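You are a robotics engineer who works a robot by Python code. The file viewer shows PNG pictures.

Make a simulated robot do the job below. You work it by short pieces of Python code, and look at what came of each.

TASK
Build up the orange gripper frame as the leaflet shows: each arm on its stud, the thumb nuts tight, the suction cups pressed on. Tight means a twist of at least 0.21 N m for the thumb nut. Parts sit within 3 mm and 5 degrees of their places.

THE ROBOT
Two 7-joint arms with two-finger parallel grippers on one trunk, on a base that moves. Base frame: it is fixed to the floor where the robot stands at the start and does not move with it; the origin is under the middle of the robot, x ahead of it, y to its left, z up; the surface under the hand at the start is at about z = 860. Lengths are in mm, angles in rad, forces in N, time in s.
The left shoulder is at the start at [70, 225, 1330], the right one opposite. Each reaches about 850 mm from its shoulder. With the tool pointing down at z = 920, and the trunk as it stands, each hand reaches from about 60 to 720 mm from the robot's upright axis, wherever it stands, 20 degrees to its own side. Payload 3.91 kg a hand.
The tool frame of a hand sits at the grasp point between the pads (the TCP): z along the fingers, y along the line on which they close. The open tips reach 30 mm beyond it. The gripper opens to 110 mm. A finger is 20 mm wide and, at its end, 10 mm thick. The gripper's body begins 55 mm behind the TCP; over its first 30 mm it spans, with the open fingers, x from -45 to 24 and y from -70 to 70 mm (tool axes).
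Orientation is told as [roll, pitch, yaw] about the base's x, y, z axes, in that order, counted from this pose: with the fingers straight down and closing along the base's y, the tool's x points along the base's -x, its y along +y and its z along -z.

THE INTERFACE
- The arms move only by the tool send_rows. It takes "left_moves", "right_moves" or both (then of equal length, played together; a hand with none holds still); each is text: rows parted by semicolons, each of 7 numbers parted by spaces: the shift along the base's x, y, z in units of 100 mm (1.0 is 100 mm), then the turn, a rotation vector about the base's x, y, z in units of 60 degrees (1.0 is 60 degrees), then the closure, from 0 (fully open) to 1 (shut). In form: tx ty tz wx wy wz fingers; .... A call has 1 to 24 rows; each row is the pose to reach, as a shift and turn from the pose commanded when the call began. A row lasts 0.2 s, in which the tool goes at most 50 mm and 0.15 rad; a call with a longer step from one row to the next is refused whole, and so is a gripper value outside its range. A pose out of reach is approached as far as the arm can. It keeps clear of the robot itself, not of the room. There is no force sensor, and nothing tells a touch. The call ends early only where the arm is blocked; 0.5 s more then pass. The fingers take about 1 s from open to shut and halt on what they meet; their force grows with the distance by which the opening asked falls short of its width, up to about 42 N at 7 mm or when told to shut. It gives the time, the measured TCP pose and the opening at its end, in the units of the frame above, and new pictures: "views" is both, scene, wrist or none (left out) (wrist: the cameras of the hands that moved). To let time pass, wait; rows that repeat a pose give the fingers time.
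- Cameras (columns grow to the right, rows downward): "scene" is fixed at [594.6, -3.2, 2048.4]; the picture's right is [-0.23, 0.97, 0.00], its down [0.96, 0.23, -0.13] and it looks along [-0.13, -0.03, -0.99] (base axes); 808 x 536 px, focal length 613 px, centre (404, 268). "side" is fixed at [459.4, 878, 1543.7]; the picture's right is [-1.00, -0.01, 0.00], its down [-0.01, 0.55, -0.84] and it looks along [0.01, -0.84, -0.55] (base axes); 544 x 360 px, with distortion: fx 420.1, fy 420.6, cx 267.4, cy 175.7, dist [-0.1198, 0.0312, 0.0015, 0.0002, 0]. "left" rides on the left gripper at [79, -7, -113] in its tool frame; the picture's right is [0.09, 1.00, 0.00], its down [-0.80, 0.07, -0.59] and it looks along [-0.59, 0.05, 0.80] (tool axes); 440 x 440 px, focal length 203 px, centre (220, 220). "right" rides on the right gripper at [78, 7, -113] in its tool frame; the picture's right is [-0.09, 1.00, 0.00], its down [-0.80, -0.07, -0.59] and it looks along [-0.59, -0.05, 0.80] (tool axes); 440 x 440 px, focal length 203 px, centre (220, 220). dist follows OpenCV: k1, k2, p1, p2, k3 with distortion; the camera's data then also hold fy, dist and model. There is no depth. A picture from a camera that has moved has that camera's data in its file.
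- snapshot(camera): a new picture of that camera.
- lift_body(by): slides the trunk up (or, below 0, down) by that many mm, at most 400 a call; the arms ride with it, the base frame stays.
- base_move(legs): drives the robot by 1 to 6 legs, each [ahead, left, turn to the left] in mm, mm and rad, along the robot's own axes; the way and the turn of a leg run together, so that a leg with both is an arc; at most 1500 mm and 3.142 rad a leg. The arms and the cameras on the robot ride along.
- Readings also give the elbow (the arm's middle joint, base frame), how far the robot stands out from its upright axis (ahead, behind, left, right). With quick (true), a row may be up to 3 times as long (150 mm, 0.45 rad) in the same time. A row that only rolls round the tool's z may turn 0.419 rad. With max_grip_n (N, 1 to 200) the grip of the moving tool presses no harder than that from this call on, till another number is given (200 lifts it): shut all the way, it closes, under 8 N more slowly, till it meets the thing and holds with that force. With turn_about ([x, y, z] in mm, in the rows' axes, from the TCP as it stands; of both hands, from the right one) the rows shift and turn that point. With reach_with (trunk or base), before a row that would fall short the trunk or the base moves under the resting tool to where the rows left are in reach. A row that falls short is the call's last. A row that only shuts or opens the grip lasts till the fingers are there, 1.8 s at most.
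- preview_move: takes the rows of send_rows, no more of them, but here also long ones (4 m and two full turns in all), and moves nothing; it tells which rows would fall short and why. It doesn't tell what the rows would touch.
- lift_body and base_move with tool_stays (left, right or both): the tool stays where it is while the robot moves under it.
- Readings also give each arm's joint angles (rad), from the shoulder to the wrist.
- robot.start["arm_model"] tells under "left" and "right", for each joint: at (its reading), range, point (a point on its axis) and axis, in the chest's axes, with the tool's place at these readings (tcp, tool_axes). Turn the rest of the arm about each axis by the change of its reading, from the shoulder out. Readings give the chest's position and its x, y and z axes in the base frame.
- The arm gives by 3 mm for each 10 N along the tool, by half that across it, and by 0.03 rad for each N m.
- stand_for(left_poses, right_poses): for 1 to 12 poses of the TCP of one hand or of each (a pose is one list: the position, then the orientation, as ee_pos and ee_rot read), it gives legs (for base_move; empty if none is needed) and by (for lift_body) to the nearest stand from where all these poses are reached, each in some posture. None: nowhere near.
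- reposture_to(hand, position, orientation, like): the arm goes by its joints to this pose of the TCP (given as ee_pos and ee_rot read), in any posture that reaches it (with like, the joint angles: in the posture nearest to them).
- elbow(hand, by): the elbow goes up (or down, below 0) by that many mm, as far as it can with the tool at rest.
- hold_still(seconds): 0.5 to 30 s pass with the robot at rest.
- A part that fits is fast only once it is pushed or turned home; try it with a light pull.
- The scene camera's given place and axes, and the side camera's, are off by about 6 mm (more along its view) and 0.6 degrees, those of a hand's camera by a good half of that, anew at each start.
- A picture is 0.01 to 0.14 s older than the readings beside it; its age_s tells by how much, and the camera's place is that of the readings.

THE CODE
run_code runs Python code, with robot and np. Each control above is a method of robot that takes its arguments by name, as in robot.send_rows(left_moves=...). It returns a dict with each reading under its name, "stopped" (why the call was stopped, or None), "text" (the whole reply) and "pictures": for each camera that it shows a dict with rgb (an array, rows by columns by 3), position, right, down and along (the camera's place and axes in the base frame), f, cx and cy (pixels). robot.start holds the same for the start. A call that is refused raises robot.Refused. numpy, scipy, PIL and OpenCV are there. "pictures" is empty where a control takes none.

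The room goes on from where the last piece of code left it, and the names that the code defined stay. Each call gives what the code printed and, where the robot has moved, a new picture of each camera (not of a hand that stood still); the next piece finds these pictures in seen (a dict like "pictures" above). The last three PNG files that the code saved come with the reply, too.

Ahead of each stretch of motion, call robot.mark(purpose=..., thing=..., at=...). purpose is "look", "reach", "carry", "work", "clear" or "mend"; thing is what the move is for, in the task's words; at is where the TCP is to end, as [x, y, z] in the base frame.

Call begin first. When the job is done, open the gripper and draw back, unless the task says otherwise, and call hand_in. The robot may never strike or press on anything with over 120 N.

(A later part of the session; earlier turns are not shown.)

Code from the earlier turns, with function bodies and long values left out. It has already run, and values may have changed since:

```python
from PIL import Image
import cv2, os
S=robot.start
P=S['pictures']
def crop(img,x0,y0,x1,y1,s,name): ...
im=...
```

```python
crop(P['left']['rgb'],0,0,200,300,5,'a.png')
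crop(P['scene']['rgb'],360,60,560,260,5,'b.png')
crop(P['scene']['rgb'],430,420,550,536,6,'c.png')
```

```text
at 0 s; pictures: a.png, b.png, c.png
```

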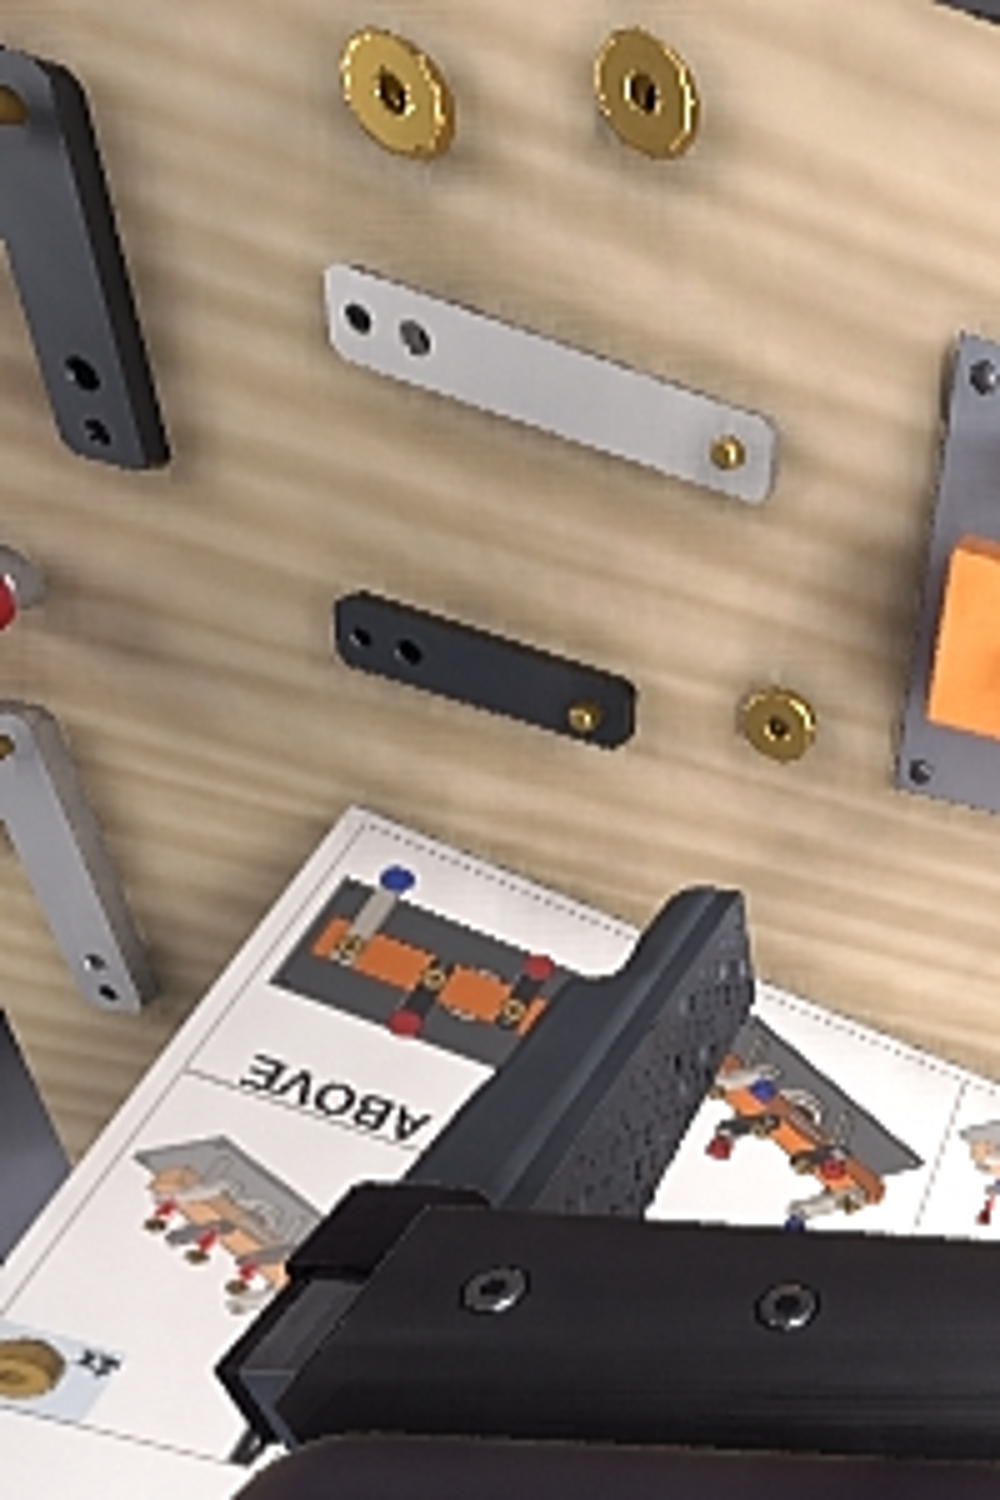

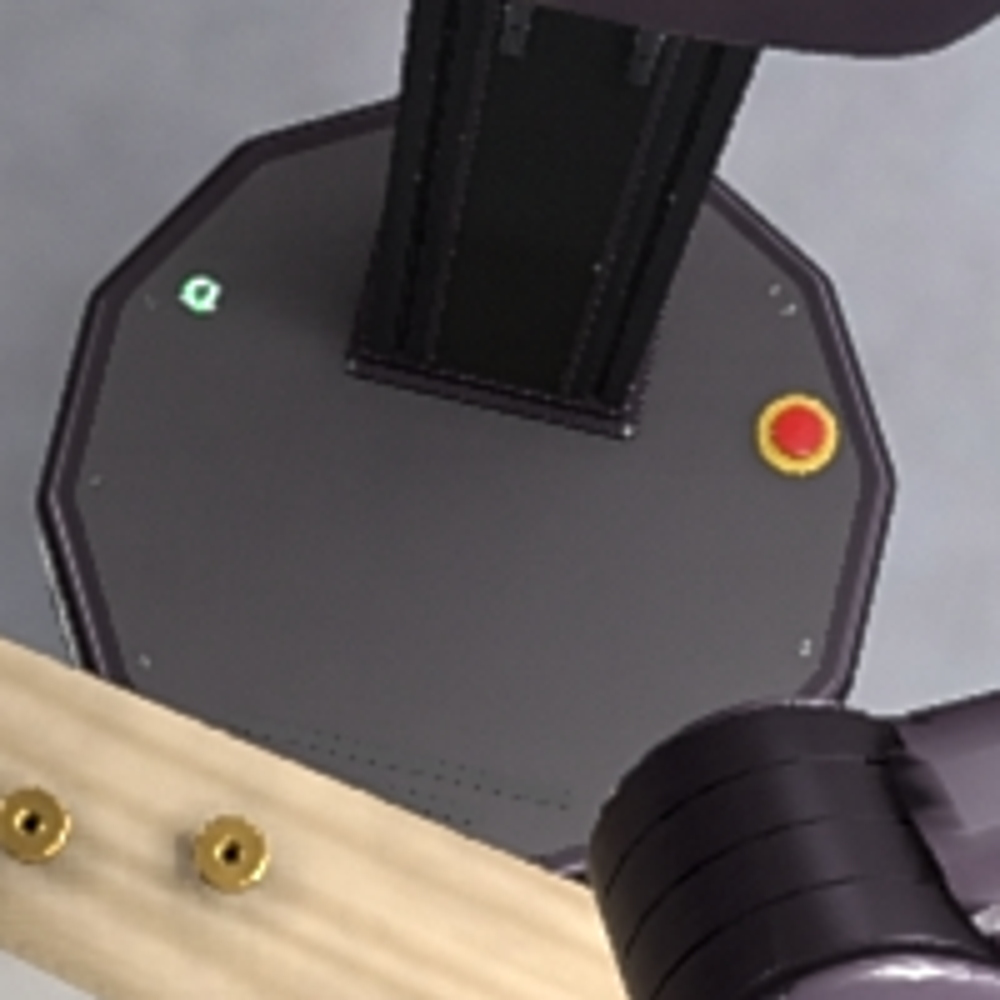

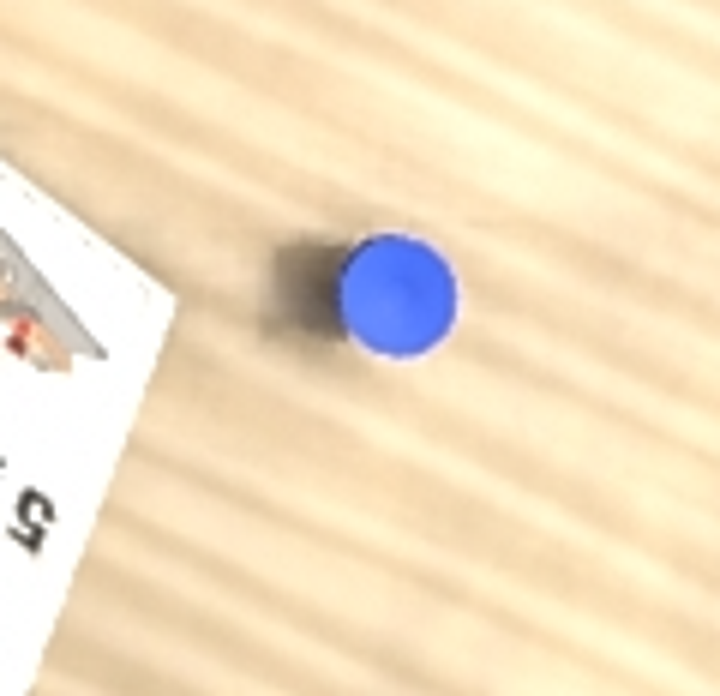

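```python
from scipy.spatial.transform import Rotation as Rot
from scipy.optimize import least_squares
np.set_printoptions(precision=2,suppress=True,linewidth=160)
IM={}   # name -> (camname, picdict)
OBS=[]  # (imname, ptname, u, v, sigma)
for k in P: IM[k+'0']=(k,P[k])
def add(im,x0,y0,s,d,sig=0.4):
    for n,(X,Y) in d.items(): OBS.append((im,n,x0+X/s,y0+Y/s,sig))
add('scene0',400,250,6,dict(S1=(361,392),S2=(673,527),S3=(988,665),S4=(1308,803),P1=(336,449),P2=(690,473),P3=(955,719),P4=(1312,743),
 b1=(316,150),b2=(135,570),b3=(1403,620),b4=(1236,1053),T2=(592,700),T3=(1040,490),T4=(1213,973),O2=(210,440),O4=(1352,932),O3=(1422,757)))
add('left0',160,50,6,dict(S1=(279,519),S2=(612,612),S3=(924,695),S4=(1203,771),P1=(266,567),P2=(626,534),P3=(873,729),P4=(1214,700),
 b1=(220,152),b2=(143,626),b3=(1283,493),T1=(329,285),T2=(538,748),T3=(990,484),T4=(1060,881),O1=(186,357),O2=(153,562),O3=(1303,686),O4=(1195,838),B2=(552,1083)))
add('side0',110,170,6,dict(S1=(838,128),S2=(778,287),S3=(706,477),S4=(619,707),P1=(796,155),P2=(828,328),P3=(657,508),P4=(681,753),
 b2=(695,236),b1=(1036,275),b4=(381,968),b3=(841,1048),T1=(979,196),T2=(635,324),T3=(876,556),T4=(451,737),O2=(790,122),O1=(928,137),O4=(500,843),O3=(690,873),B2=(144,492)))
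add('scene0',160,170,5,dict(R1=(588,121),B1=(442,310),R2=(403,530),Cb=(719,227),Ch=(648,398),Cp=(628,441),Ab=(1212,543),Ah=(961,419),Ap=(920,399),
 Db=(966,751),Dh=(808,664),Dp=(766,643),Bb=(300,682),Bh=(194,951),Bp=(175,997),N1=(1031,273),N2=(1232,302),N3=(1168,799),N4=(99,1222),L1=(633,816),L2=(150,1197)))
add('scene0',430,420,6,dict(B2=(399,295),L3=(177,297)))
add('right0',170,30,5,dict(R1=(234,212),B1=(160,520),R2=(212,744),Cb=(422,296),Ch=(383,520),Cp=(377,569),Ab=(1025,480),Ah=(723,427),Ap=(675,420),
 Db=(764,752),Dh=(593,716),Dp=(552,709),Bb=(170,868),Bh=(174,1036),N1=(801,205),N2=(1066,148),N3=(944,723),b1=(1320,347),b2=(1077,744),L1=(460,864)))
add('side0',200,115,9,dict(R1=(927,203),B1=(688,158),R2=(450,167),Cb=(857,318),Ch=(653,328),Cp=(601,326),Ab=(637,683),Ah=(716,516),Ap=(729,488),
 Db=(322,548),Dh=(392,461),Dp=(410,437),Bb=(281,170),N1=(913,539),N2=(950,681),N3=(303,722),L1=(195,402)))
add('side0',50,60,6,dict(L2=(729,78),L3=(503,1097),L4=(60,455)))
add('left0',0,0,5,dict(N1=(391,92),N2=(642,92),N3=(778,726),Ah=(415,337),Ap=(357,318),Ab=(727,454),Dh=(408,650),Dp=(361,636),Db=(583,718),Ch=(82,373),Cp=(96,432),Bh=(95,963),Bp=(107,992),L1=(354,806)))
add('left0',160,50,6,dict(L3=(410,1078)))
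CAL={k:np.zeros(6) for k in P}   # correction in camera frame: shift(3), rotvec(3)
def camframe(cn,pic,cal=None):
    c=(CAL if cal is None else cal)[cn]
    R=np.array([pic['right'],pic['down'],pic['along']],float).T
    U,_,Vt=np.linalg.svd(R); R=U@Vt
    return np.array(pic['position'])+R@c[:3], R@Rot.from_rotvec(c[3:6]).as_matrix()
def proj_(pic,C,R,X):
    q=(np.atleast_2d(X)-C)@R
    x=q[:,0]/q[:,2]; y=q[:,1]/q[:,2]
    if 'dist' in pic:
        k1,k2,p1,p2,k3=pic['dist']; r2=x*x+y*y; g=1+k1*r2+k2*r2**2+k3*r2**3
        x,y=x*g+2*p1*x*y+p2*(r2+2*x*x), y*g+p1*(r2+2*y*y)+2*p2*x*y
    return np.c_[pic['cx']+pic['f']*x, pic['cy']+pic.get('fy',pic['f'])*y]
def proj(cn,pic,X):
    C,R=camframe(cn,pic); return proj_(pic,C,R,X)
def ray(cn,pic,u,v):
    C,R=camframe(cn,pic)
    x=(u-pic['cx'])/pic['f']; y=(v-pic['cy'])/pic.get('fy',pic['f'])
    if 'dist' in pic:
        x,y=cv2.undistortPoints(np.array([[[x,y]]]),np.eye(3),np.array(pic['dist']))[0,0]
    d=R@np.array([x,y,1.]); return C,d/np.linalg.norm(d)
def atz(cn,pic,u,v,z):
    C,d=ray(cn,pic,u,v); return C+d*(z-C[2])/d[2]
PT={}
def BA(extra=None,verbose=True):
    cnt={}
    for o in OBS: cnt.setdefault(o[1],[]).append(o)
    names=[n for n in cnt if len(cnt[n])>=2]
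    for n in names:
        if n not in PT:
            o=cnt[n][0]; PT[n]=atz(*IM[o[0]],o[2],o[3],880)
    cams=list(CAL); idx={n:i for i,n in enumerate(names)}
    by={}
    for o in OBS:
        if o[1] in idx: by.setdefault(o[0],[]).append(o)
    arr={im:(np.array([idx[o[1]] for o in l]),np.array([[o[2],o[3]] for o in l]),np.array([o[4] for o in l])[:,None]) for im,l in by.items()}
    sg={'scene':[4,4,7,.007,.007,.007],'side':[4,4,7,.007,.007,.007],'left':[2,2,3,.004,.004,.004],'right':[2,2,3,.004,.004,.004]}
    def un(x): return {c:x[6*i:6*i+6] for i,c in enumerate(cams)}, x[6*len(cams):].reshape(-1,3)
    def f(x):
        cal,X=un(x); r=[]
        for im,(ii,uv,s) in arr.items():
            cn,pic=IM[im]; C,R=camframe(cn,pic,cal)
            r.append(((proj_(pic,C,R,X[ii])-uv)/s).ravel())
        for c in cams: r.append(cal[c]/sg[c])
        if extra: r.append(np.array(extra({n:X[i] for n,i in idx.items()},cal)))
        return np.concatenate(r)
    x0=np.concatenate([CAL[c] for c in cams]+[PT[n] for n in names])
    s=least_squares(f,x0,loss='soft_l1',x_scale='jac')
    cal,X=un(s.x)
    for c in cams: CAL[c]=cal[c].copy()
    for n in names: PT[n]=X[idx[n]].copy()
    if verbose:
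        for c in cams: print(c,CAL[c][:3],np.degrees(CAL[c][3:]))
        for im,(ii,uv,sg_) in arr.items():
            e=proj(*IM[im],X[ii])-uv
            print(im,'rms',np.sqrt((e**2).mean()).round(2),[(names[i],e[j].round(1).tolist()) for j,i in enumerate(ii) if np.abs(e[j]).max()>1.0])
    return names
nm=BA()
for n in sorted(nm): print(n,PT[n])
print(atz('scene',P['scene'],160+99/5,170+1222/5,870))
```

```text
scene [-0.62 -1.26 -5.17] [-0.07 -0.31 -0.24]
right [ 0.04  1.64 -3.82] [-0.03  0.04  0.02]
left [ 0.31 -1.68  1.82] [0.12 0.15 0.2 ]
side [-2.07  2.41  6.78] [-0.26 -0.13  0.1 ]
scene0 rms 0.16 []
left0 rms 0.18 []
side0 rms 0.16 []
right0 rms 0.14 []
Ab [466.55 -43.98 881.79]
Ah [ 441.48 -151.04  872.11]
Ap [ 437.57 -168.71  872.57]
B1 [ 449.71 -352.92  896.07]
B2 [767.6  206.8  892.91]
Bb [ 600.97 -371.01  881.87]
Bh [ 709.88 -384.73  872.38]
Bp [ 727.98 -387.57  871.9 ]
Cb [ 391.64 -260.08  883.78]
Ch [ 462.26 -272.14  872.08]
Cp [ 480.15 -275.1   872.48]
Db [ 566.17 -115.58  882.67]
Dh [ 548.04 -185.2   872.18]
Dp [ 543.87 -202.77  871.64]
L1 [ 621.07 -236.8   863.4 ]
L2 [ 758.18 -297.11 1121.83]
L3 [789.91 145.3  864.34]
N1 [ 378.52 -138.64  872.84]
N2 [371.43 -59.81 872.85]
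N3 [565.49 -37.15 872.34]
O1 [480.62  46.01 941.05]
O2 [537.49  35.17 939.68]
O3 [544.17 407.4  938.48]
O4 [599.78 397.92 938.96]
P1 [532.33  71.16 950.26]
P2 [514.26 175.49 949.38]
P3 [566.63 267.67 948.89]
P4 [548.22 371.91 949.32]
R1 [ 364.49 -318.09  896.71]
R2 [ 535.81 -344.13  896.85]
S1 [514.93  74.16 965.23]
S2 [532.02 171.89 965.39]
S3 [548.9  270.5  965.68]
S4 [565.95 368.44 965.06]
T1 [460.18  84.02 940.16]
T2 [586.39 163.18 940.11]
T3 [493.51 280.56 940.45]
T4 [620.99 359.03 939.49]
b1 [435.3   48.56 871.72]
b2 [580.59  23.19 871.61]
b3 [500.37 418.96 870.73]
b4 [645.24 393.7  870.81]
[ 815.94 -392.53  870.  ]
at 0 s; pictures: none, as the robot has not moved
```

```python
def gam(img,g): return (255*(img/255.)**g).astype(np.uint8)
crop(gam(P['scene']['rgb'],0.5),0,130,300,536,3.5,'a.png')
crop(gam(P['right']['rgb'],0.5),60,0,440,300,3.5,'b.png')
crop(gam(P['left']['rgb'],0.5),160,0,440,330,3.5,'c.png')
for u,v in [(265,149),(128,441),(440,221),(600,290),(807,378),(328,535)]: print((u,v),atz('scene',P['scene'],u,v,862))
print(atz('side',P['side'],60,250,862),atz('side',P['side'],0,302,862))
N4=atz('scene',P['scene'],160+99/5,170+1222/5,872); PT['N4']=N4
for yaw in [0,0.6,-0.6]:
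  print(robot.stand_for(right_poses=[[N4[0],N4[1],893,0,0,yaw]]))
print(robot.stand_for(left_poses=[[768,207,905,0,0,0]]))
```

```text
(265, 149) [ 274.27 -376.19  862.  ]
(128, 441) [ 888.13 -476.75  862.  ]
(440, 221) [335.07   0.45 862.  ]
(600, 290) [394.97 334.98 862.  ]
(807, 378) [467.31 751.86 862.  ]
(328, 535) [962.3  -65.37 862.  ]
[963.89 173.5  862.  ] [1030.47  333.85  862.  ]
{'stopped': None, 'text': 'legs: [[75.0, -150.0, 0.0], [0.0, 0.0, 1.047]]\nby: -200.0', 'legs': [[75.0, -150.0, 0.0], [0.0, 0.0, 1.047]], 'by': -200.0, 'pictures': {}}
{'stopped': None, 'text': 'legs: [[75.0, -150.0, 0.0], [0.0, 0.0, 1.047]]\nby: -200.0', 'legs': [[75.0, -150.0, 0.0], [0.0, 0.0, 1.047]], 'by': -200.0, 'pictures': {}}
{'stopped': None, 'text': 'legs: [[75.0, -150.0, 0.0], [0.0, 0.0, 1.047]]\nby: -200.0', 'legs': [[75.0, -150.0, 0.0], [0.0, 0.0, 1.047]], 'by': -200.0, 'pictures': {}}
{'stopped': None, 'text': 'legs: [[150.0, 150.0, 0.0], [0.0, 0.0, -0.262]]\nby: -100.0', 'legs': [[150.0, 150.0, 0.0], [0.0, 0.0, -0.262]], 'by': -100.0, 'pictures': {}}
at 0 s; pictures: scene, side, a.png, b.png, c.png
```

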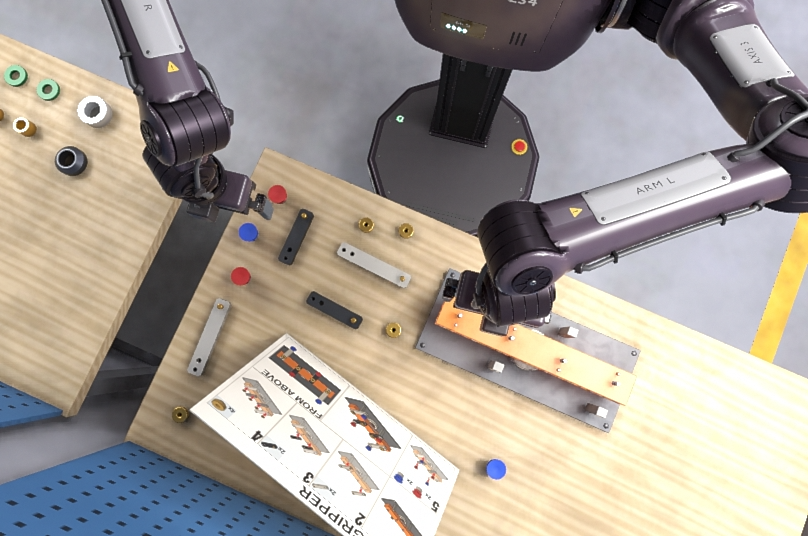

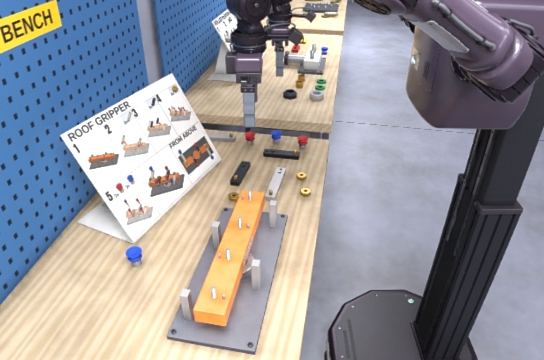

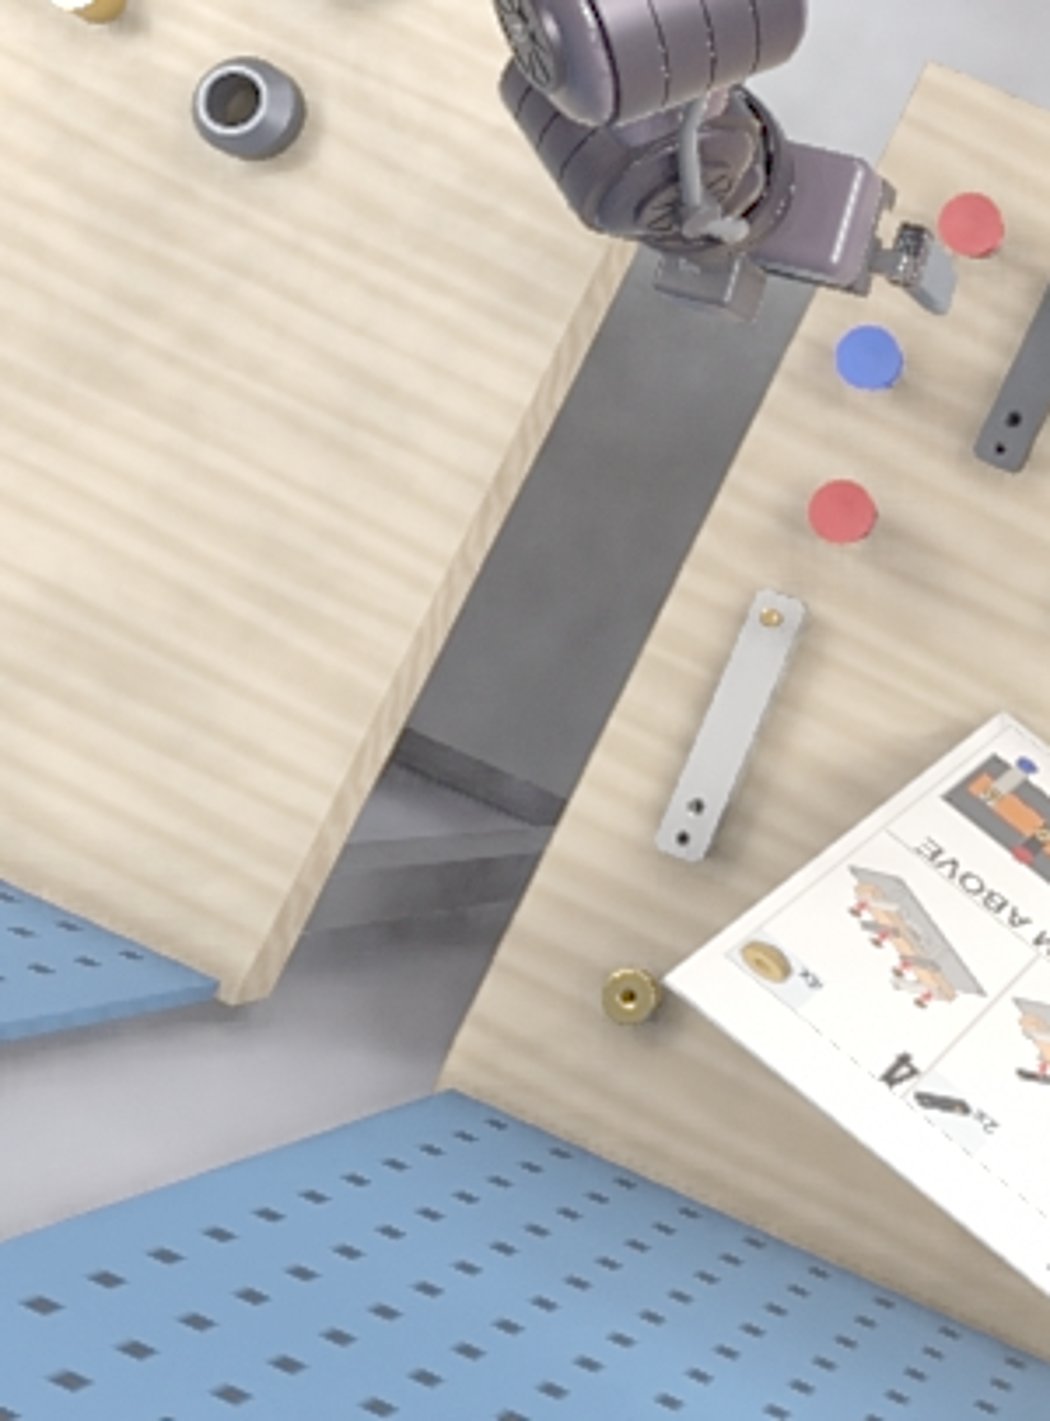

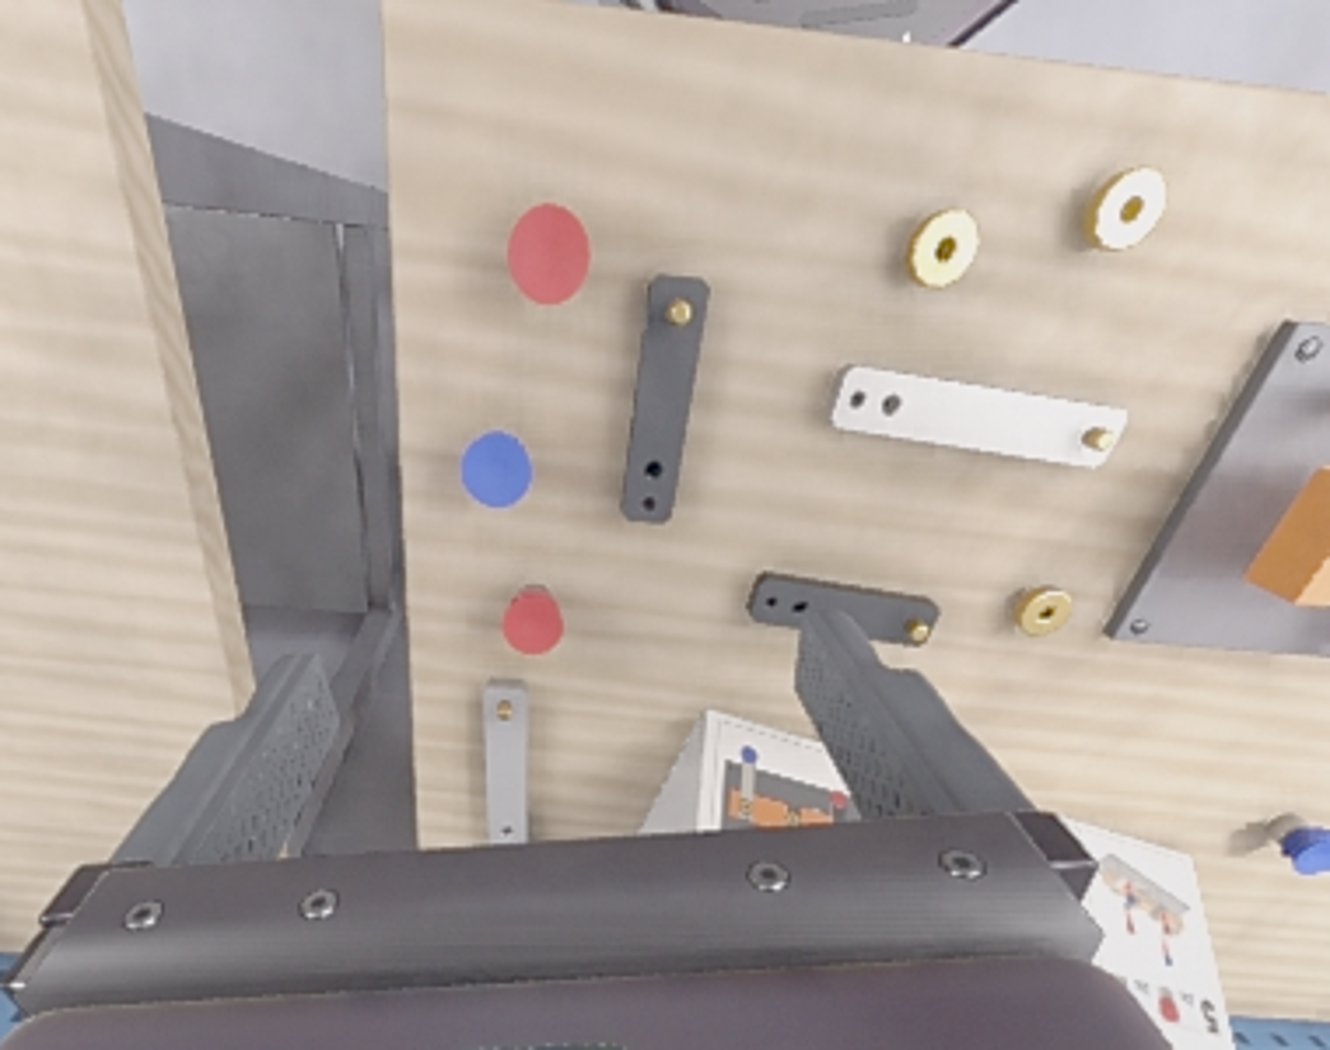

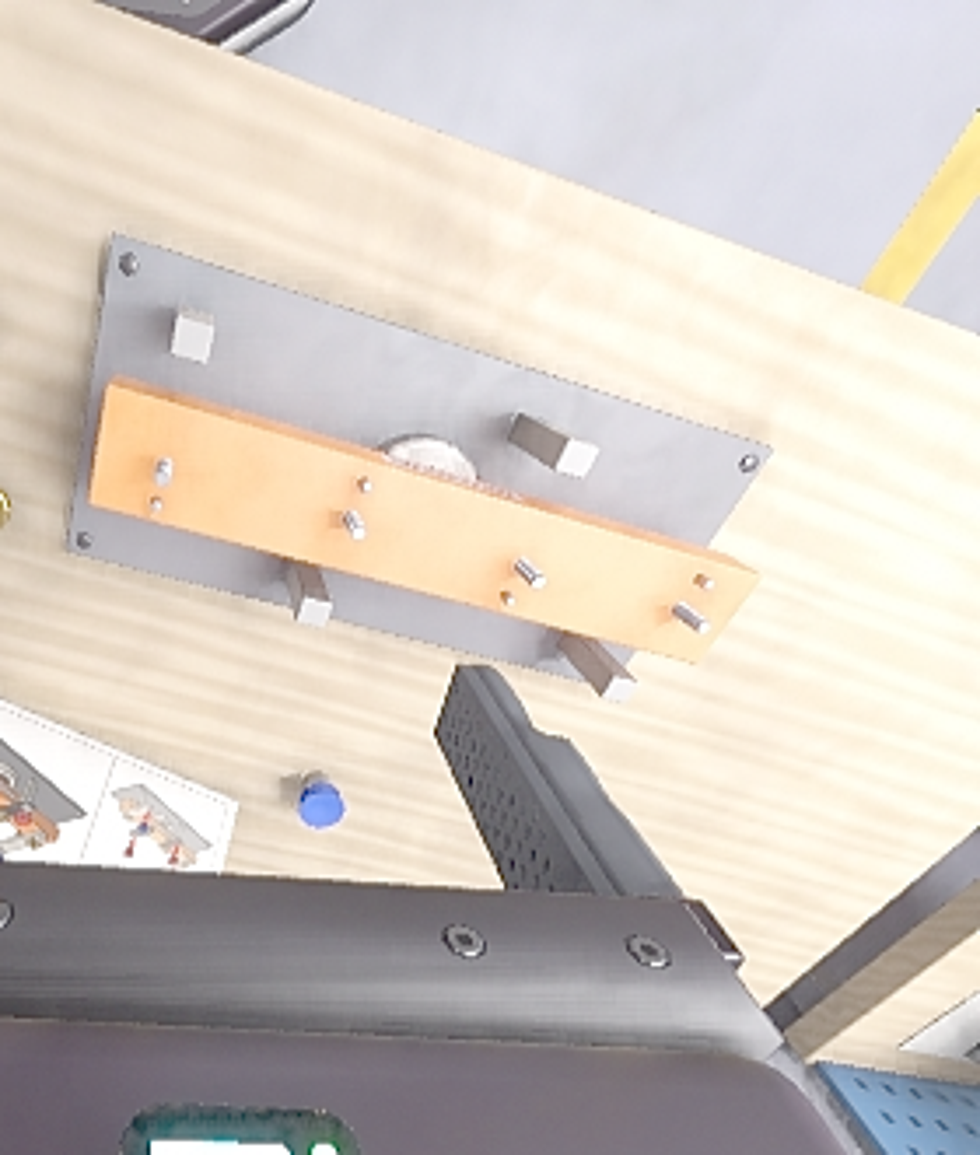

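```python
AM=S['arm_model']
def fk(h,q,full=False):
    m=AM[h]; R=np.eye(3); t=np.zeros(3); pts=[]
    for i in range(7):
        a=np.array(m['axis'][i]); a=a/np.linalg.norm(a); p=np.array(m['point'][i])
        pts.append(R@p+t)
        Ri=Rot.from_rotvec(a*(q[i]-m['at'][i])).as_matrix()
        t=R@(p-Ri@p)+t; R=R@Ri
    T=np.array(m['tool_axes']).T
    if full: return R@np.array(m['tcp'])+t, R@T, np.array(pts)
    return R@np.array(m['tcp'])+t, R@T
R0=np.diag([-1.,1,-1])
def Rt(rpy): return Rot.from_euler('xyz',rpy).as_matrix()@R0
def ik(h,pos,R,chest,q0,w=0.02):
    c,head=chest; Rc=Rot.from_euler('z',head).as_matrix()
    p=Rc.T@(np.array(pos)-c); Rr=Rc.T@R
    rg=np.array(AM[h]['range']); q0=np.clip(q0,rg[:,0]+1e-3,rg[:,1]-1e-3)
    def f(q):
        a,b=fk(h,q); return np.r_[(a-p)/10,Rot.from_matrix(b@Rr.T).as_rotvec()*30,w*(q-q0)]
    s=least_squares(f,q0,bounds=(rg[:,0],rg[:,1]),max_nfev=60)
    return s.x,np.linalg.norm(s.fun[:6])*10
for h in ['left','right']:
    pts=np.array(AM[h]['point']); print(h,np.linalg.norm(np.diff(pts,axis=0),axis=1))
qr=np.array(S['right_joint angles']); ql=np.array(S['left_joint angles'])
for dz in [0,-100,-200,-260]:
    out=[]
    for ang in [-60,-30,0,30,60]:
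        lo,hi=450,760
        for _ in range(6):
            r=(lo+hi)/2
            pos=[70+r*np.cos(np.radians(ang)),-225+r*np.sin(np.radians(ang)),893]
            q,e=ik('right',pos,Rt([0,0,1.5]),(np.array([6,-2,1329.+dz]),0),qr)
            if e<2: lo=r
            else: hi=r
        out.append(round(lo))
    print(dz,out)
# base outline
for z in [200,250,300]:
    print(z,[atz('scene',P['scene'],360+X/5,60+Y/5,z).round().tolist() for X,Y in [(38,497),(895,485),(848,695),(830,280),(88,300),(560,872)]])
print([atz('side',P['side'],u,v,250).round().tolist() for u,v in [(328,330),(345,303),(372,291)]])
```

```text
left [ 70.    90.   210.95 285.71  74.95  55.  ]
right [ 70.    89.91 210.98 285.7   75.02  55.  ]
0 [518, 450, 450, 450, 450]
-100 [605, 561, 450, 450, 450]
-200 [649, 605, 484, 450, 450]
-260 [658, 595, 489, 450, 450]
200 [[53.0, -262.0, 200.0], [-80.0, 257.0, 200.0], [58.0, 256.0, 200.0], [-201.0, 189.0, 200.0], [-78.0, -263.0, 200.0], [209.0, 108.0, 200.0]]
250 [[68.0, -255.0, 250.0], [-62.0, 250.0, 250.0], [73.0, 249.0, 250.0], [-180.0, 184.0, 250.0], [-60.0, -256.0, 250.0], [219.0, 105.0, 250.0]]
300 [[83.0, -248.0, 300.0], [-44.0, 243.0, 300.0], [87.0, 242.0, 300.0], [-158.0, 179.0, 300.0], [-42.0, -249.0, 300.0], [230.0, 102.0, 300.0]]
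[[258.0, -67.0, 250.0], [180.0, -191.0, 250.0], [64.0, -250.0, 250.0]]
at 0 s; pictures: none, as the robot has not moved
```

```python
def rodr(a,t):
    K=np.array([[0,-a[2],a[1]],[a[2],0,-a[0]],[-a[1],a[0],0]]); return np.eye(3)+np.sin(t)*K+(1-np.cos(t))*K@K
MM={h:dict(ax=np.array(AM[h]['axis'])/np.linalg.norm(AM[h]['axis'],axis=1)[:,None],pt=np.array(AM[h]['point']),at=np.array(AM[h]['at']),tcp=np.array(AM[h]['tcp']),T=np.array(AM[h]['tool_axes']).T,rg=np.array(AM[h]['range'])) for h in AM}
def fkj(h,q):
    m=MM[h]; R=np.eye(3); t=np.zeros(3); pts=np.zeros((7,3)); ax=np.zeros((7,3))
    for i in range(7):
        a=m['ax'][i]; p=m['pt'][i]; pts[i]=R@p+t; ax[i]=R@a
        Ri=rodr(a,q[i]-m['at'][i]); t=R@(p-Ri@p)+t; R=R@Ri
    x=R@m['tcp']+t
    return x,R@m['T'],np.r_[np.cross(ax,x-pts).T/200,ax.T],pts
def ik(h,pos,R,chest,q0,it=80,free_yaw=False,marg=0.02):
    c,head=chest; Rc=rodr(np.array([0,0,1.]),head)
    p=Rc.T@(np.array(pos)-c); Rr=Rc.T@R; rg=MM[h]['rg']; lo=rg[:,0]+marg; hi=rg[:,1]-marg
    q=np.clip(np.array(q0,float),lo,hi)
    for k in range(it):
        x,Rq,J,_=fkj(h,q)
        e=np.r_[(p-x)/200,Rot.from_matrix(Rr@Rq.T).as_rotvec()]
        if free_yaw:
            e=np.r_[e[:3],np.cross(Rq[:,2],Rr[:,2])[:2]]; J=J[:5]
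            if Rq[:,2]@Rr[:,2]<0: e[3:]+=0.5
        err=np.linalg.norm(e)
        if err<1e-3: break
        act=np.ones(7)
        for _ in range(3):
            Ja=J*act; dq=Ja.T@np.linalg.solve(Ja@Ja.T+0.003*np.eye(len(e)),e)
            bad=((q<=lo)&(dq<0))|((q>=hi)&(dq>0))
            if not bad.any(): break
            act[bad]=0
        n=np.abs(dq).max()
        if n>0.3: dq*=0.3/n
        q=np.clip(q+dq,lo,hi)
    return q,err*200
rng=np.random.default_rng(0)
def multi(h,pos,R,chest,n=12,free_yaw=True):
    rg=MM[h]['rg']; out=[]
    for k in range(n):
        q0=rng.uniform(rg[:,0],rg[:,1]) if k else MM[h]['at']
        q,e=ik(h,pos,R,chest,q0,free_yaw=free_yaw); out.append((e,q))
    return sorted(out,key=lambda a:a[0])
for dz in [0,-100,-200,-260]:
    out=[]
    for ang in [-60,-30,0,30,60]:
        pos=[70+700*np.cos(np.radians(ang)),-225+700*np.sin(np.radians(ang)),893]
        lo,hi=450,720
        for _ in range(5):
            r=(lo+hi)/2
            pos=[70+r*np.cos(np.radians(ang)),-225+r*np.sin(np.radians(ang)),893]
            e,q=multi('right',pos,Rt([0,0,0]),(np.array([6,-2,1329.+dz]),0),n=6)[0]
            if e<1: lo=r; qq=q
            else: hi=r
        out.append(round(lo))
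    print(dz,out,qq)
```

```text
0 [610, 610, 610, 577, 501] [ 0.23 -0.38 -1.11  1.22  0.48 -1.68  0.64]
-100 [644, 644, 644, 610, 484] [ 0.35 -0.33 -1.18  1.5   0.54 -1.99  2.77]
-200 [661, 661, 661, 593, 475] [ 1.93 -0.38 -1.75  1.49 -1.28  0.36  2.98]
-260 [661, 636, 661, 492, 450] [ 1.95  0.08 -1.81  1.36 -1.45  0.41 -2.51]
at 0 s; pictures: none, as the robot has not moved
```

```python
n=np.array([0.9855,-0.1697,0]); e=np.array([0.1697,0.9855,0])
def hitplane(cn,pic,u,v,nn,d):
    C,r=ray(cn,pic,u,v); return C+r*(d-nn@C)/(nn@r)
ne=atz('right',P['right'],60+130/3.5,200/3.5,862); print('neighbour edge e',e@ne, 'our front', n@atz('scene',P['scene'],440,221,862), 'our side', e@atz('scene',P['scene'],265,149,862))
for ins in [20,40,60]:
    print(ins,[(round(n@p),round(p[2])) for p in [hitplane('right',P['right'],60+X/3.5,Y/3.5,e,e@ne-ins) for X,Y in [(145,115),(385,190),(165,205),(340,225),(368,610)]]])
poses=[[815,-392,893,0,0,-0.17],[566,368,980,0,0,0],[768,207,900,0,0,0],[674,350,990,0,0,0],[378,-139,893,0,0,0],[364,-318,900,0,0,0],[690,-382,893,0,0,-0.12],[407,93,990,0,0,0]]
print(robot.stand_for(right_poses=poses)['text'])
print(robot.stand_for(right_poses=poses[1:])['text'])
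print(robot.stand_for(right_poses=poses[:2]+poses[4:])['text'])
print(robot.stand_for(right_poses=poses[1:2]+poses[4:])['text'])
```

```text
neighbour edge e -442.3050409569166 our front 330.1356580219711 our side -324.1954857254878
20 [(374, 784), (374, 161), (410, 781), (412, 397), (807, 414)]
40 [(370, 738), (370, 57), (410, 735), (412, 315), (844, 334)]
60 [(367, 692), (367, -47), (410, 689), (412, 234), (881, 254)]
legs: [[75.0, -75.0, 0.0], [0.0, 0.0, 1.047]]
by: 0.0
legs: [[150.0, 150.0, 0.0], [0.0, 0.0, 0.524]]
by: 100.0
legs: [[75.0, -75.0, 0.0], [0.0, 0.0, 1.047]]
by: 0.0
legs: [[75.0, -75.0, 0.0], [0.0, 0.0, 1.047]]
by: 0.0
at 0 s; pictures: scene, side
```

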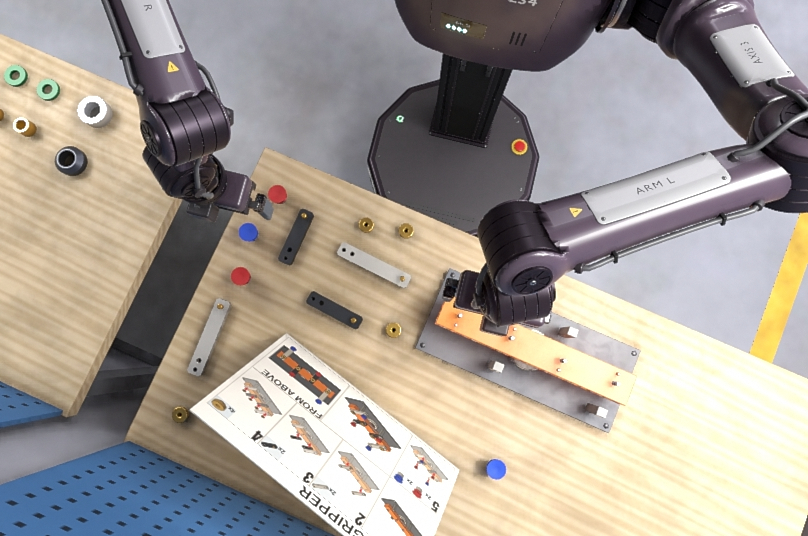

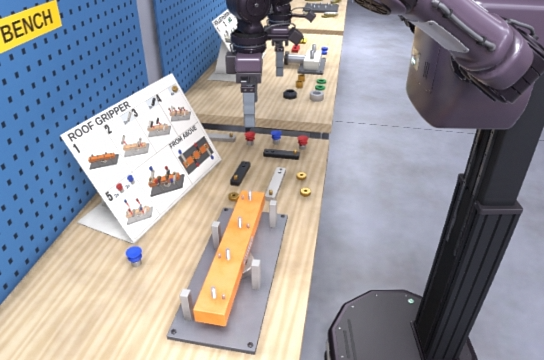

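```python
def segd(p,a,b):
    t=np.clip((p-a)@(b-a)/((b-a)@(b-a)),0,1); return np.linalg.norm(p-a-t*(b-a))
LE=np.r_[np.linspace(PT['L2'],PT['L1'],15),np.linspace(PT['L2'],PT['L2']+PT['L3']-PT['L1'],20)]
def world(h,q,chest):
    x,R,J,pts=fkj(h,q); Rc=rodr(np.array([0,0,1.]),chest[1]); return np.r_[pts,[x]]@Rc.T+chest[0], Rc@R
def leafclear(q,chest):
    W,_=world('right',q,chest)
    return min(segd(p,W[i],W[i+1]) for p in LE for i in (3,4,5,6))
TG=dict(N4=[815,-392,893],B=[690,-382,893],S1=[515,74,975],S2=[532,172,975],S3=[549,270,975],S4=[566,368,975],b4=[674,350,990],B2=[768,207,900],N1=[378,-139,893],N2=[371,-60,893],N2u=[371,-60,1010],A=[446,-131,893],C=[445,-269,893],R1=[364,-318,900],b1=[407,93,990])
rg=MM['right']['rg']
def margin(q): return np.minimum(q-rg[:,0],rg[:,1]-q)[:6].min()
import time
t=time.time()
for bx,by,hd,dz in [(75,-75,60,0),(75,-50,45,-60)]:
    hd=np.radians(hd); ch=(np.array([bx+6*np.cos(hd),by+6*np.sin(hd),1329.+dz]),hd)
    print('stand',bx,by,hd,dz)
    for k,p in TG.items():
        sol=[q for e_,q in multi('right',p,Rt([0,0,0]),ch,n=14) if e_<1]
        if not sol: print(k,'none'); continue
        sol.sort(key=lambda q:-margin(q)); q=sol[0]
        print(k,len(sol),q[:6],'m%.2f'%margin(q),'elbow',world('right',q,ch)[0][3].round(), ('leaf',[round(leafclear(q,ch)) for q in sol]) if k in('N4','B') else '')
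print(time.time()-t)
```

```text
stand 75 -75 1.0471975511965976 0
N4 14 [ 0.27  1.58 -1.66  0.75 -0.26  0.8 ] m0.72 elbow [ 565. -273. 1312.] ('leaf', [59, 59, 59, 16, 104, 60, 61, 59, 54, 108, 55, 107, 107, 107])
B 10 [ 0.17  1.88 -1.76  1.44  0.01  0.44] m0.69 elbow [ 549. -286. 1400.] ('leaf', [105, 105, 105, 105, 105, 105, 105, 105, 38, 105])
S1 9 [-0.85  2.15  0.31  2.18 -0.86 -0.02] m0.30 elbow [ 589. -129. 1427.] 
S2 5 [ 1.67  0.98 -2.01  1.83 -1.22 -0.04] m0.25 elbow [ 602.  -86. 1340.] 
S3 6 [ 1.62  0.67 -1.96  1.42 -1.22  0.09] m0.25 elbow [ 576.    1. 1335.] 
S4 7 [ 0.91  0.02  0.22  0.7  -1.36 -1.73] m0.11 elbow [ 437.   86. 1163.] 
b4 7 [ 1.01  0.19  0.15  0.56 -0.89 -1.6 ] m0.40 elbow [ 487.   69. 1192.] 
B2 10 [ 0.77  0.42  0.26  0.62 -0.84 -1.42] m0.58 elbow [ 516.  -14. 1148.] 
N1 8 [-1.04 -0.24  0.7   2.43 -1.35 -1.08] m0.08 elbow [ 132. -310. 1166.] 
N2 9 [-0.78  1.   -0.05  2.41 -1.24 -0.93] m0.10 elbow [ 472. -338. 1199.] 
N2u none
A 13 [ 1.24  1.94 -2.28  2.38 -0.67 -0.55] m0.14 elbow [ 505. -349. 1347.] 
C 11 [-0.89  2.01 -1.15  2.26  0.53 -0.34] m0.25 elbow [ 591. -188. 1393.] 
R1 8 [ 1.88  1.37  2.05  2.26  0.87 -0.41] m0.25 elbow [ 584. -236. 1335.] 
b1 4 [-0.96  2.45  0.52  2.37 -0.81 -0.07] m0.12 elbow [ 565.  -40. 1452.] 
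stand 75 -50 0.7853981633974483 -60
N4 14 [ 0.32  0.9   1.13  0.61 -1.03 -1.54] m0.44 elbow [ 502. -288. 1110.] ('leaf', [117, 53, 67, 6, 61, 117, 97, 117, 112, 88, 110, 76, 77, 109])
B 12 [ 0.43  1.91 -1.33  1.5  -0.72  0.37] m0.65 elbow [ 466. -384. 1347.] ('leaf', [103, 103, 103, 104, 105, 104, 105, 97, 97, 105, 105, 105])
S1 7 [ 2.14  0.83 -2.38  2.12 -1.07  0.14] m0.19 elbow [ 565. -176. 1372.] 
S2 2 [ 1.73  0.66 -1.89  1.73 -1.33  0.09] m0.13 elbow [ 577. -103. 1305.] 
S3 1 [ 1.59  0.35 -1.72  1.22 -1.45  0.07] m0.02 elbow [ 547.  -14. 1274.] 
S4 10 [ 1.64 -0.21 -2.33  0.46 -1.24  0.72] m0.19 elbow [ 435.  101. 1277.] 
b4 2 [ 1.18 -0.09 -0.    0.45 -0.39 -1.64] m0.32 elbow [ 466.   61. 1175.] 
B2 3 [ 1.1   0.24 -0.04  0.33 -0.88 -1.38] m0.30 elbow [ 523.  -16. 1157.] 
N1 none
N2 none
N2u none
A 12 [-1.03  1.18  0.55  2.46 -1.4  -0.52] m0.05 elbow [ 424. -414. 1201.] 
C 7 [ 1.29  2.39 -2.04  2.41 -0.95 -0.32] m0.10 elbow [ 296. -455. 1318.] 
R1 10 [ 1.58  0.73  2.11  2.46  1.2  -0.4 ] m0.06 elbow [ 584. -160. 1263.] 
b1 8 [ 2.    0.67 -2.09  2.31 -1.17  0.09] m0.21 elbow [ 566. -119. 1363.] 
26.87927508354187
at 0 s; pictures: none, as the robot has not moved
```

```python
def brod(a,t):
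    K=np.array([[0,-a[2],a[1]],[a[2],0,-a[0]],[-a[1],a[0],0]]); return np.eye(3)+np.sin(t)[:,None,None]*K+(1-np.cos(t))[:,None,None]*(K@K)
def sample(h,N):
    m=MM[h]; rg=m['rg']; q=rng.uniform(rg[:,0],rg[:,1],(N,7)); R=np.tile(np.eye(3),(N,1,1)); t=np.zeros((N,3))
    def step(i,R,t):
        Ri=brod(m['ax'][i],q[:,i]-m['at'][i]); p=m['pt'][i]
        return R@Ri, t+np.einsum('nij,nj->ni',R,p-Ri@p)
    for i in range(4):
        if i==3: el=R@m['pt'][3]+t
        R,t=step(i,R,t)
    a=m['ax'][4]; b=m['ax'][5]; z=R[:,2,:]
    A=z@b; B=z@np.cross(a,b); th=np.arctan2(-A,B)+m['at'][4]; q[:,4]=(th+np.pi/2)%np.pi-np.pi/2
    R,t=step(4,R,t); z=R[:,2,:]; tz=m['T'][:,2]
    th=np.arctan2(-(z@np.cross(b,tz)),-(z@tz))+m['at'][5]; q[:,5]=(th+np.pi)%(2*np.pi)-np.pi
    R,t=step(5,R,t); x=R@m['tcp']+t
    mg=np.minimum(q-rg[:,0],rg[:,1]-q)[:,:6].min(1)
    ok=(mg>0)&(x[:,2]>-580)&(x[:,2]<-180)&(x[:,0]>-300)
    return x[ok],q[ok],el[ok],mg[ok]
t=time.time()
D=[sample('right',400000) for _ in range(12)]
X_,Q_,E_,G_=[np.concatenate(a) for a in zip(*D)]
print(len(X_),time.time()-t)
def mapimg(sel,z,name=None):
    s=sel&(np.abs(X_[:,2]-z)<25); M=np.zeros((50,70))
    i=((X_[s,0]+300)/20).astype(int).clip(0,49); j=((X_[s,1]+950)/20).astype(int).clip(0,69)
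    np.maximum.at(M,(i,j),G_[s])
    im=cv2.applyColorMap((M/0.6*255).clip(0,255).astype(np.uint8),cv2.COLORMAP_JET)[::-1,::-1,::-1]
    im=cv2.resize(np.ascontiguousarray(im),None,fx=7,fy=7,interpolation=cv2.INTER_NEAREST)
    for xx in range(-200,701,100): cv2.line(im,(0,int((700-xx)*.35)),(490,int((700-xx)*.35)),(255,255,255) if xx==0 else (90,90,90),1)
    for yy in range(-900,401,100): cv2.line(im,(int((450-yy)*.35),0),(int((450-yy)*.35),350),(255,255,255) if yy==0 else (90,90,90),1)
    return im
up=(E_[:,2]>-130)&(E_[:,1]<-150)
rows=[np.hstack([mapimg(sel,z) for z in (-520,-440,-350,-270)]) for sel in (up&(Q_[:,2]<-0.8),up&(Q_[:,2]>=-0.8)&(Q_[:,0]<0.5),G_>0)]
Image.fromarray(np.vstack(rows)).save('a.png')
print(robot.preview_move(right_moves='2.4 -0.6 -1.5 0 0 0 0')['text'])
```

```text
1358606 20.97097158432007
right hand would fall short: row 1 (row 1: joint 1, 2 at its end (1 is at the shoulder); short by 102.0 mm and 0.0 rad; another posture of the arm reaches the last pose; with reach_with the robot looks for a place from which the rows are in reach)
at 0 s; pictures: scene, side, a.png
```

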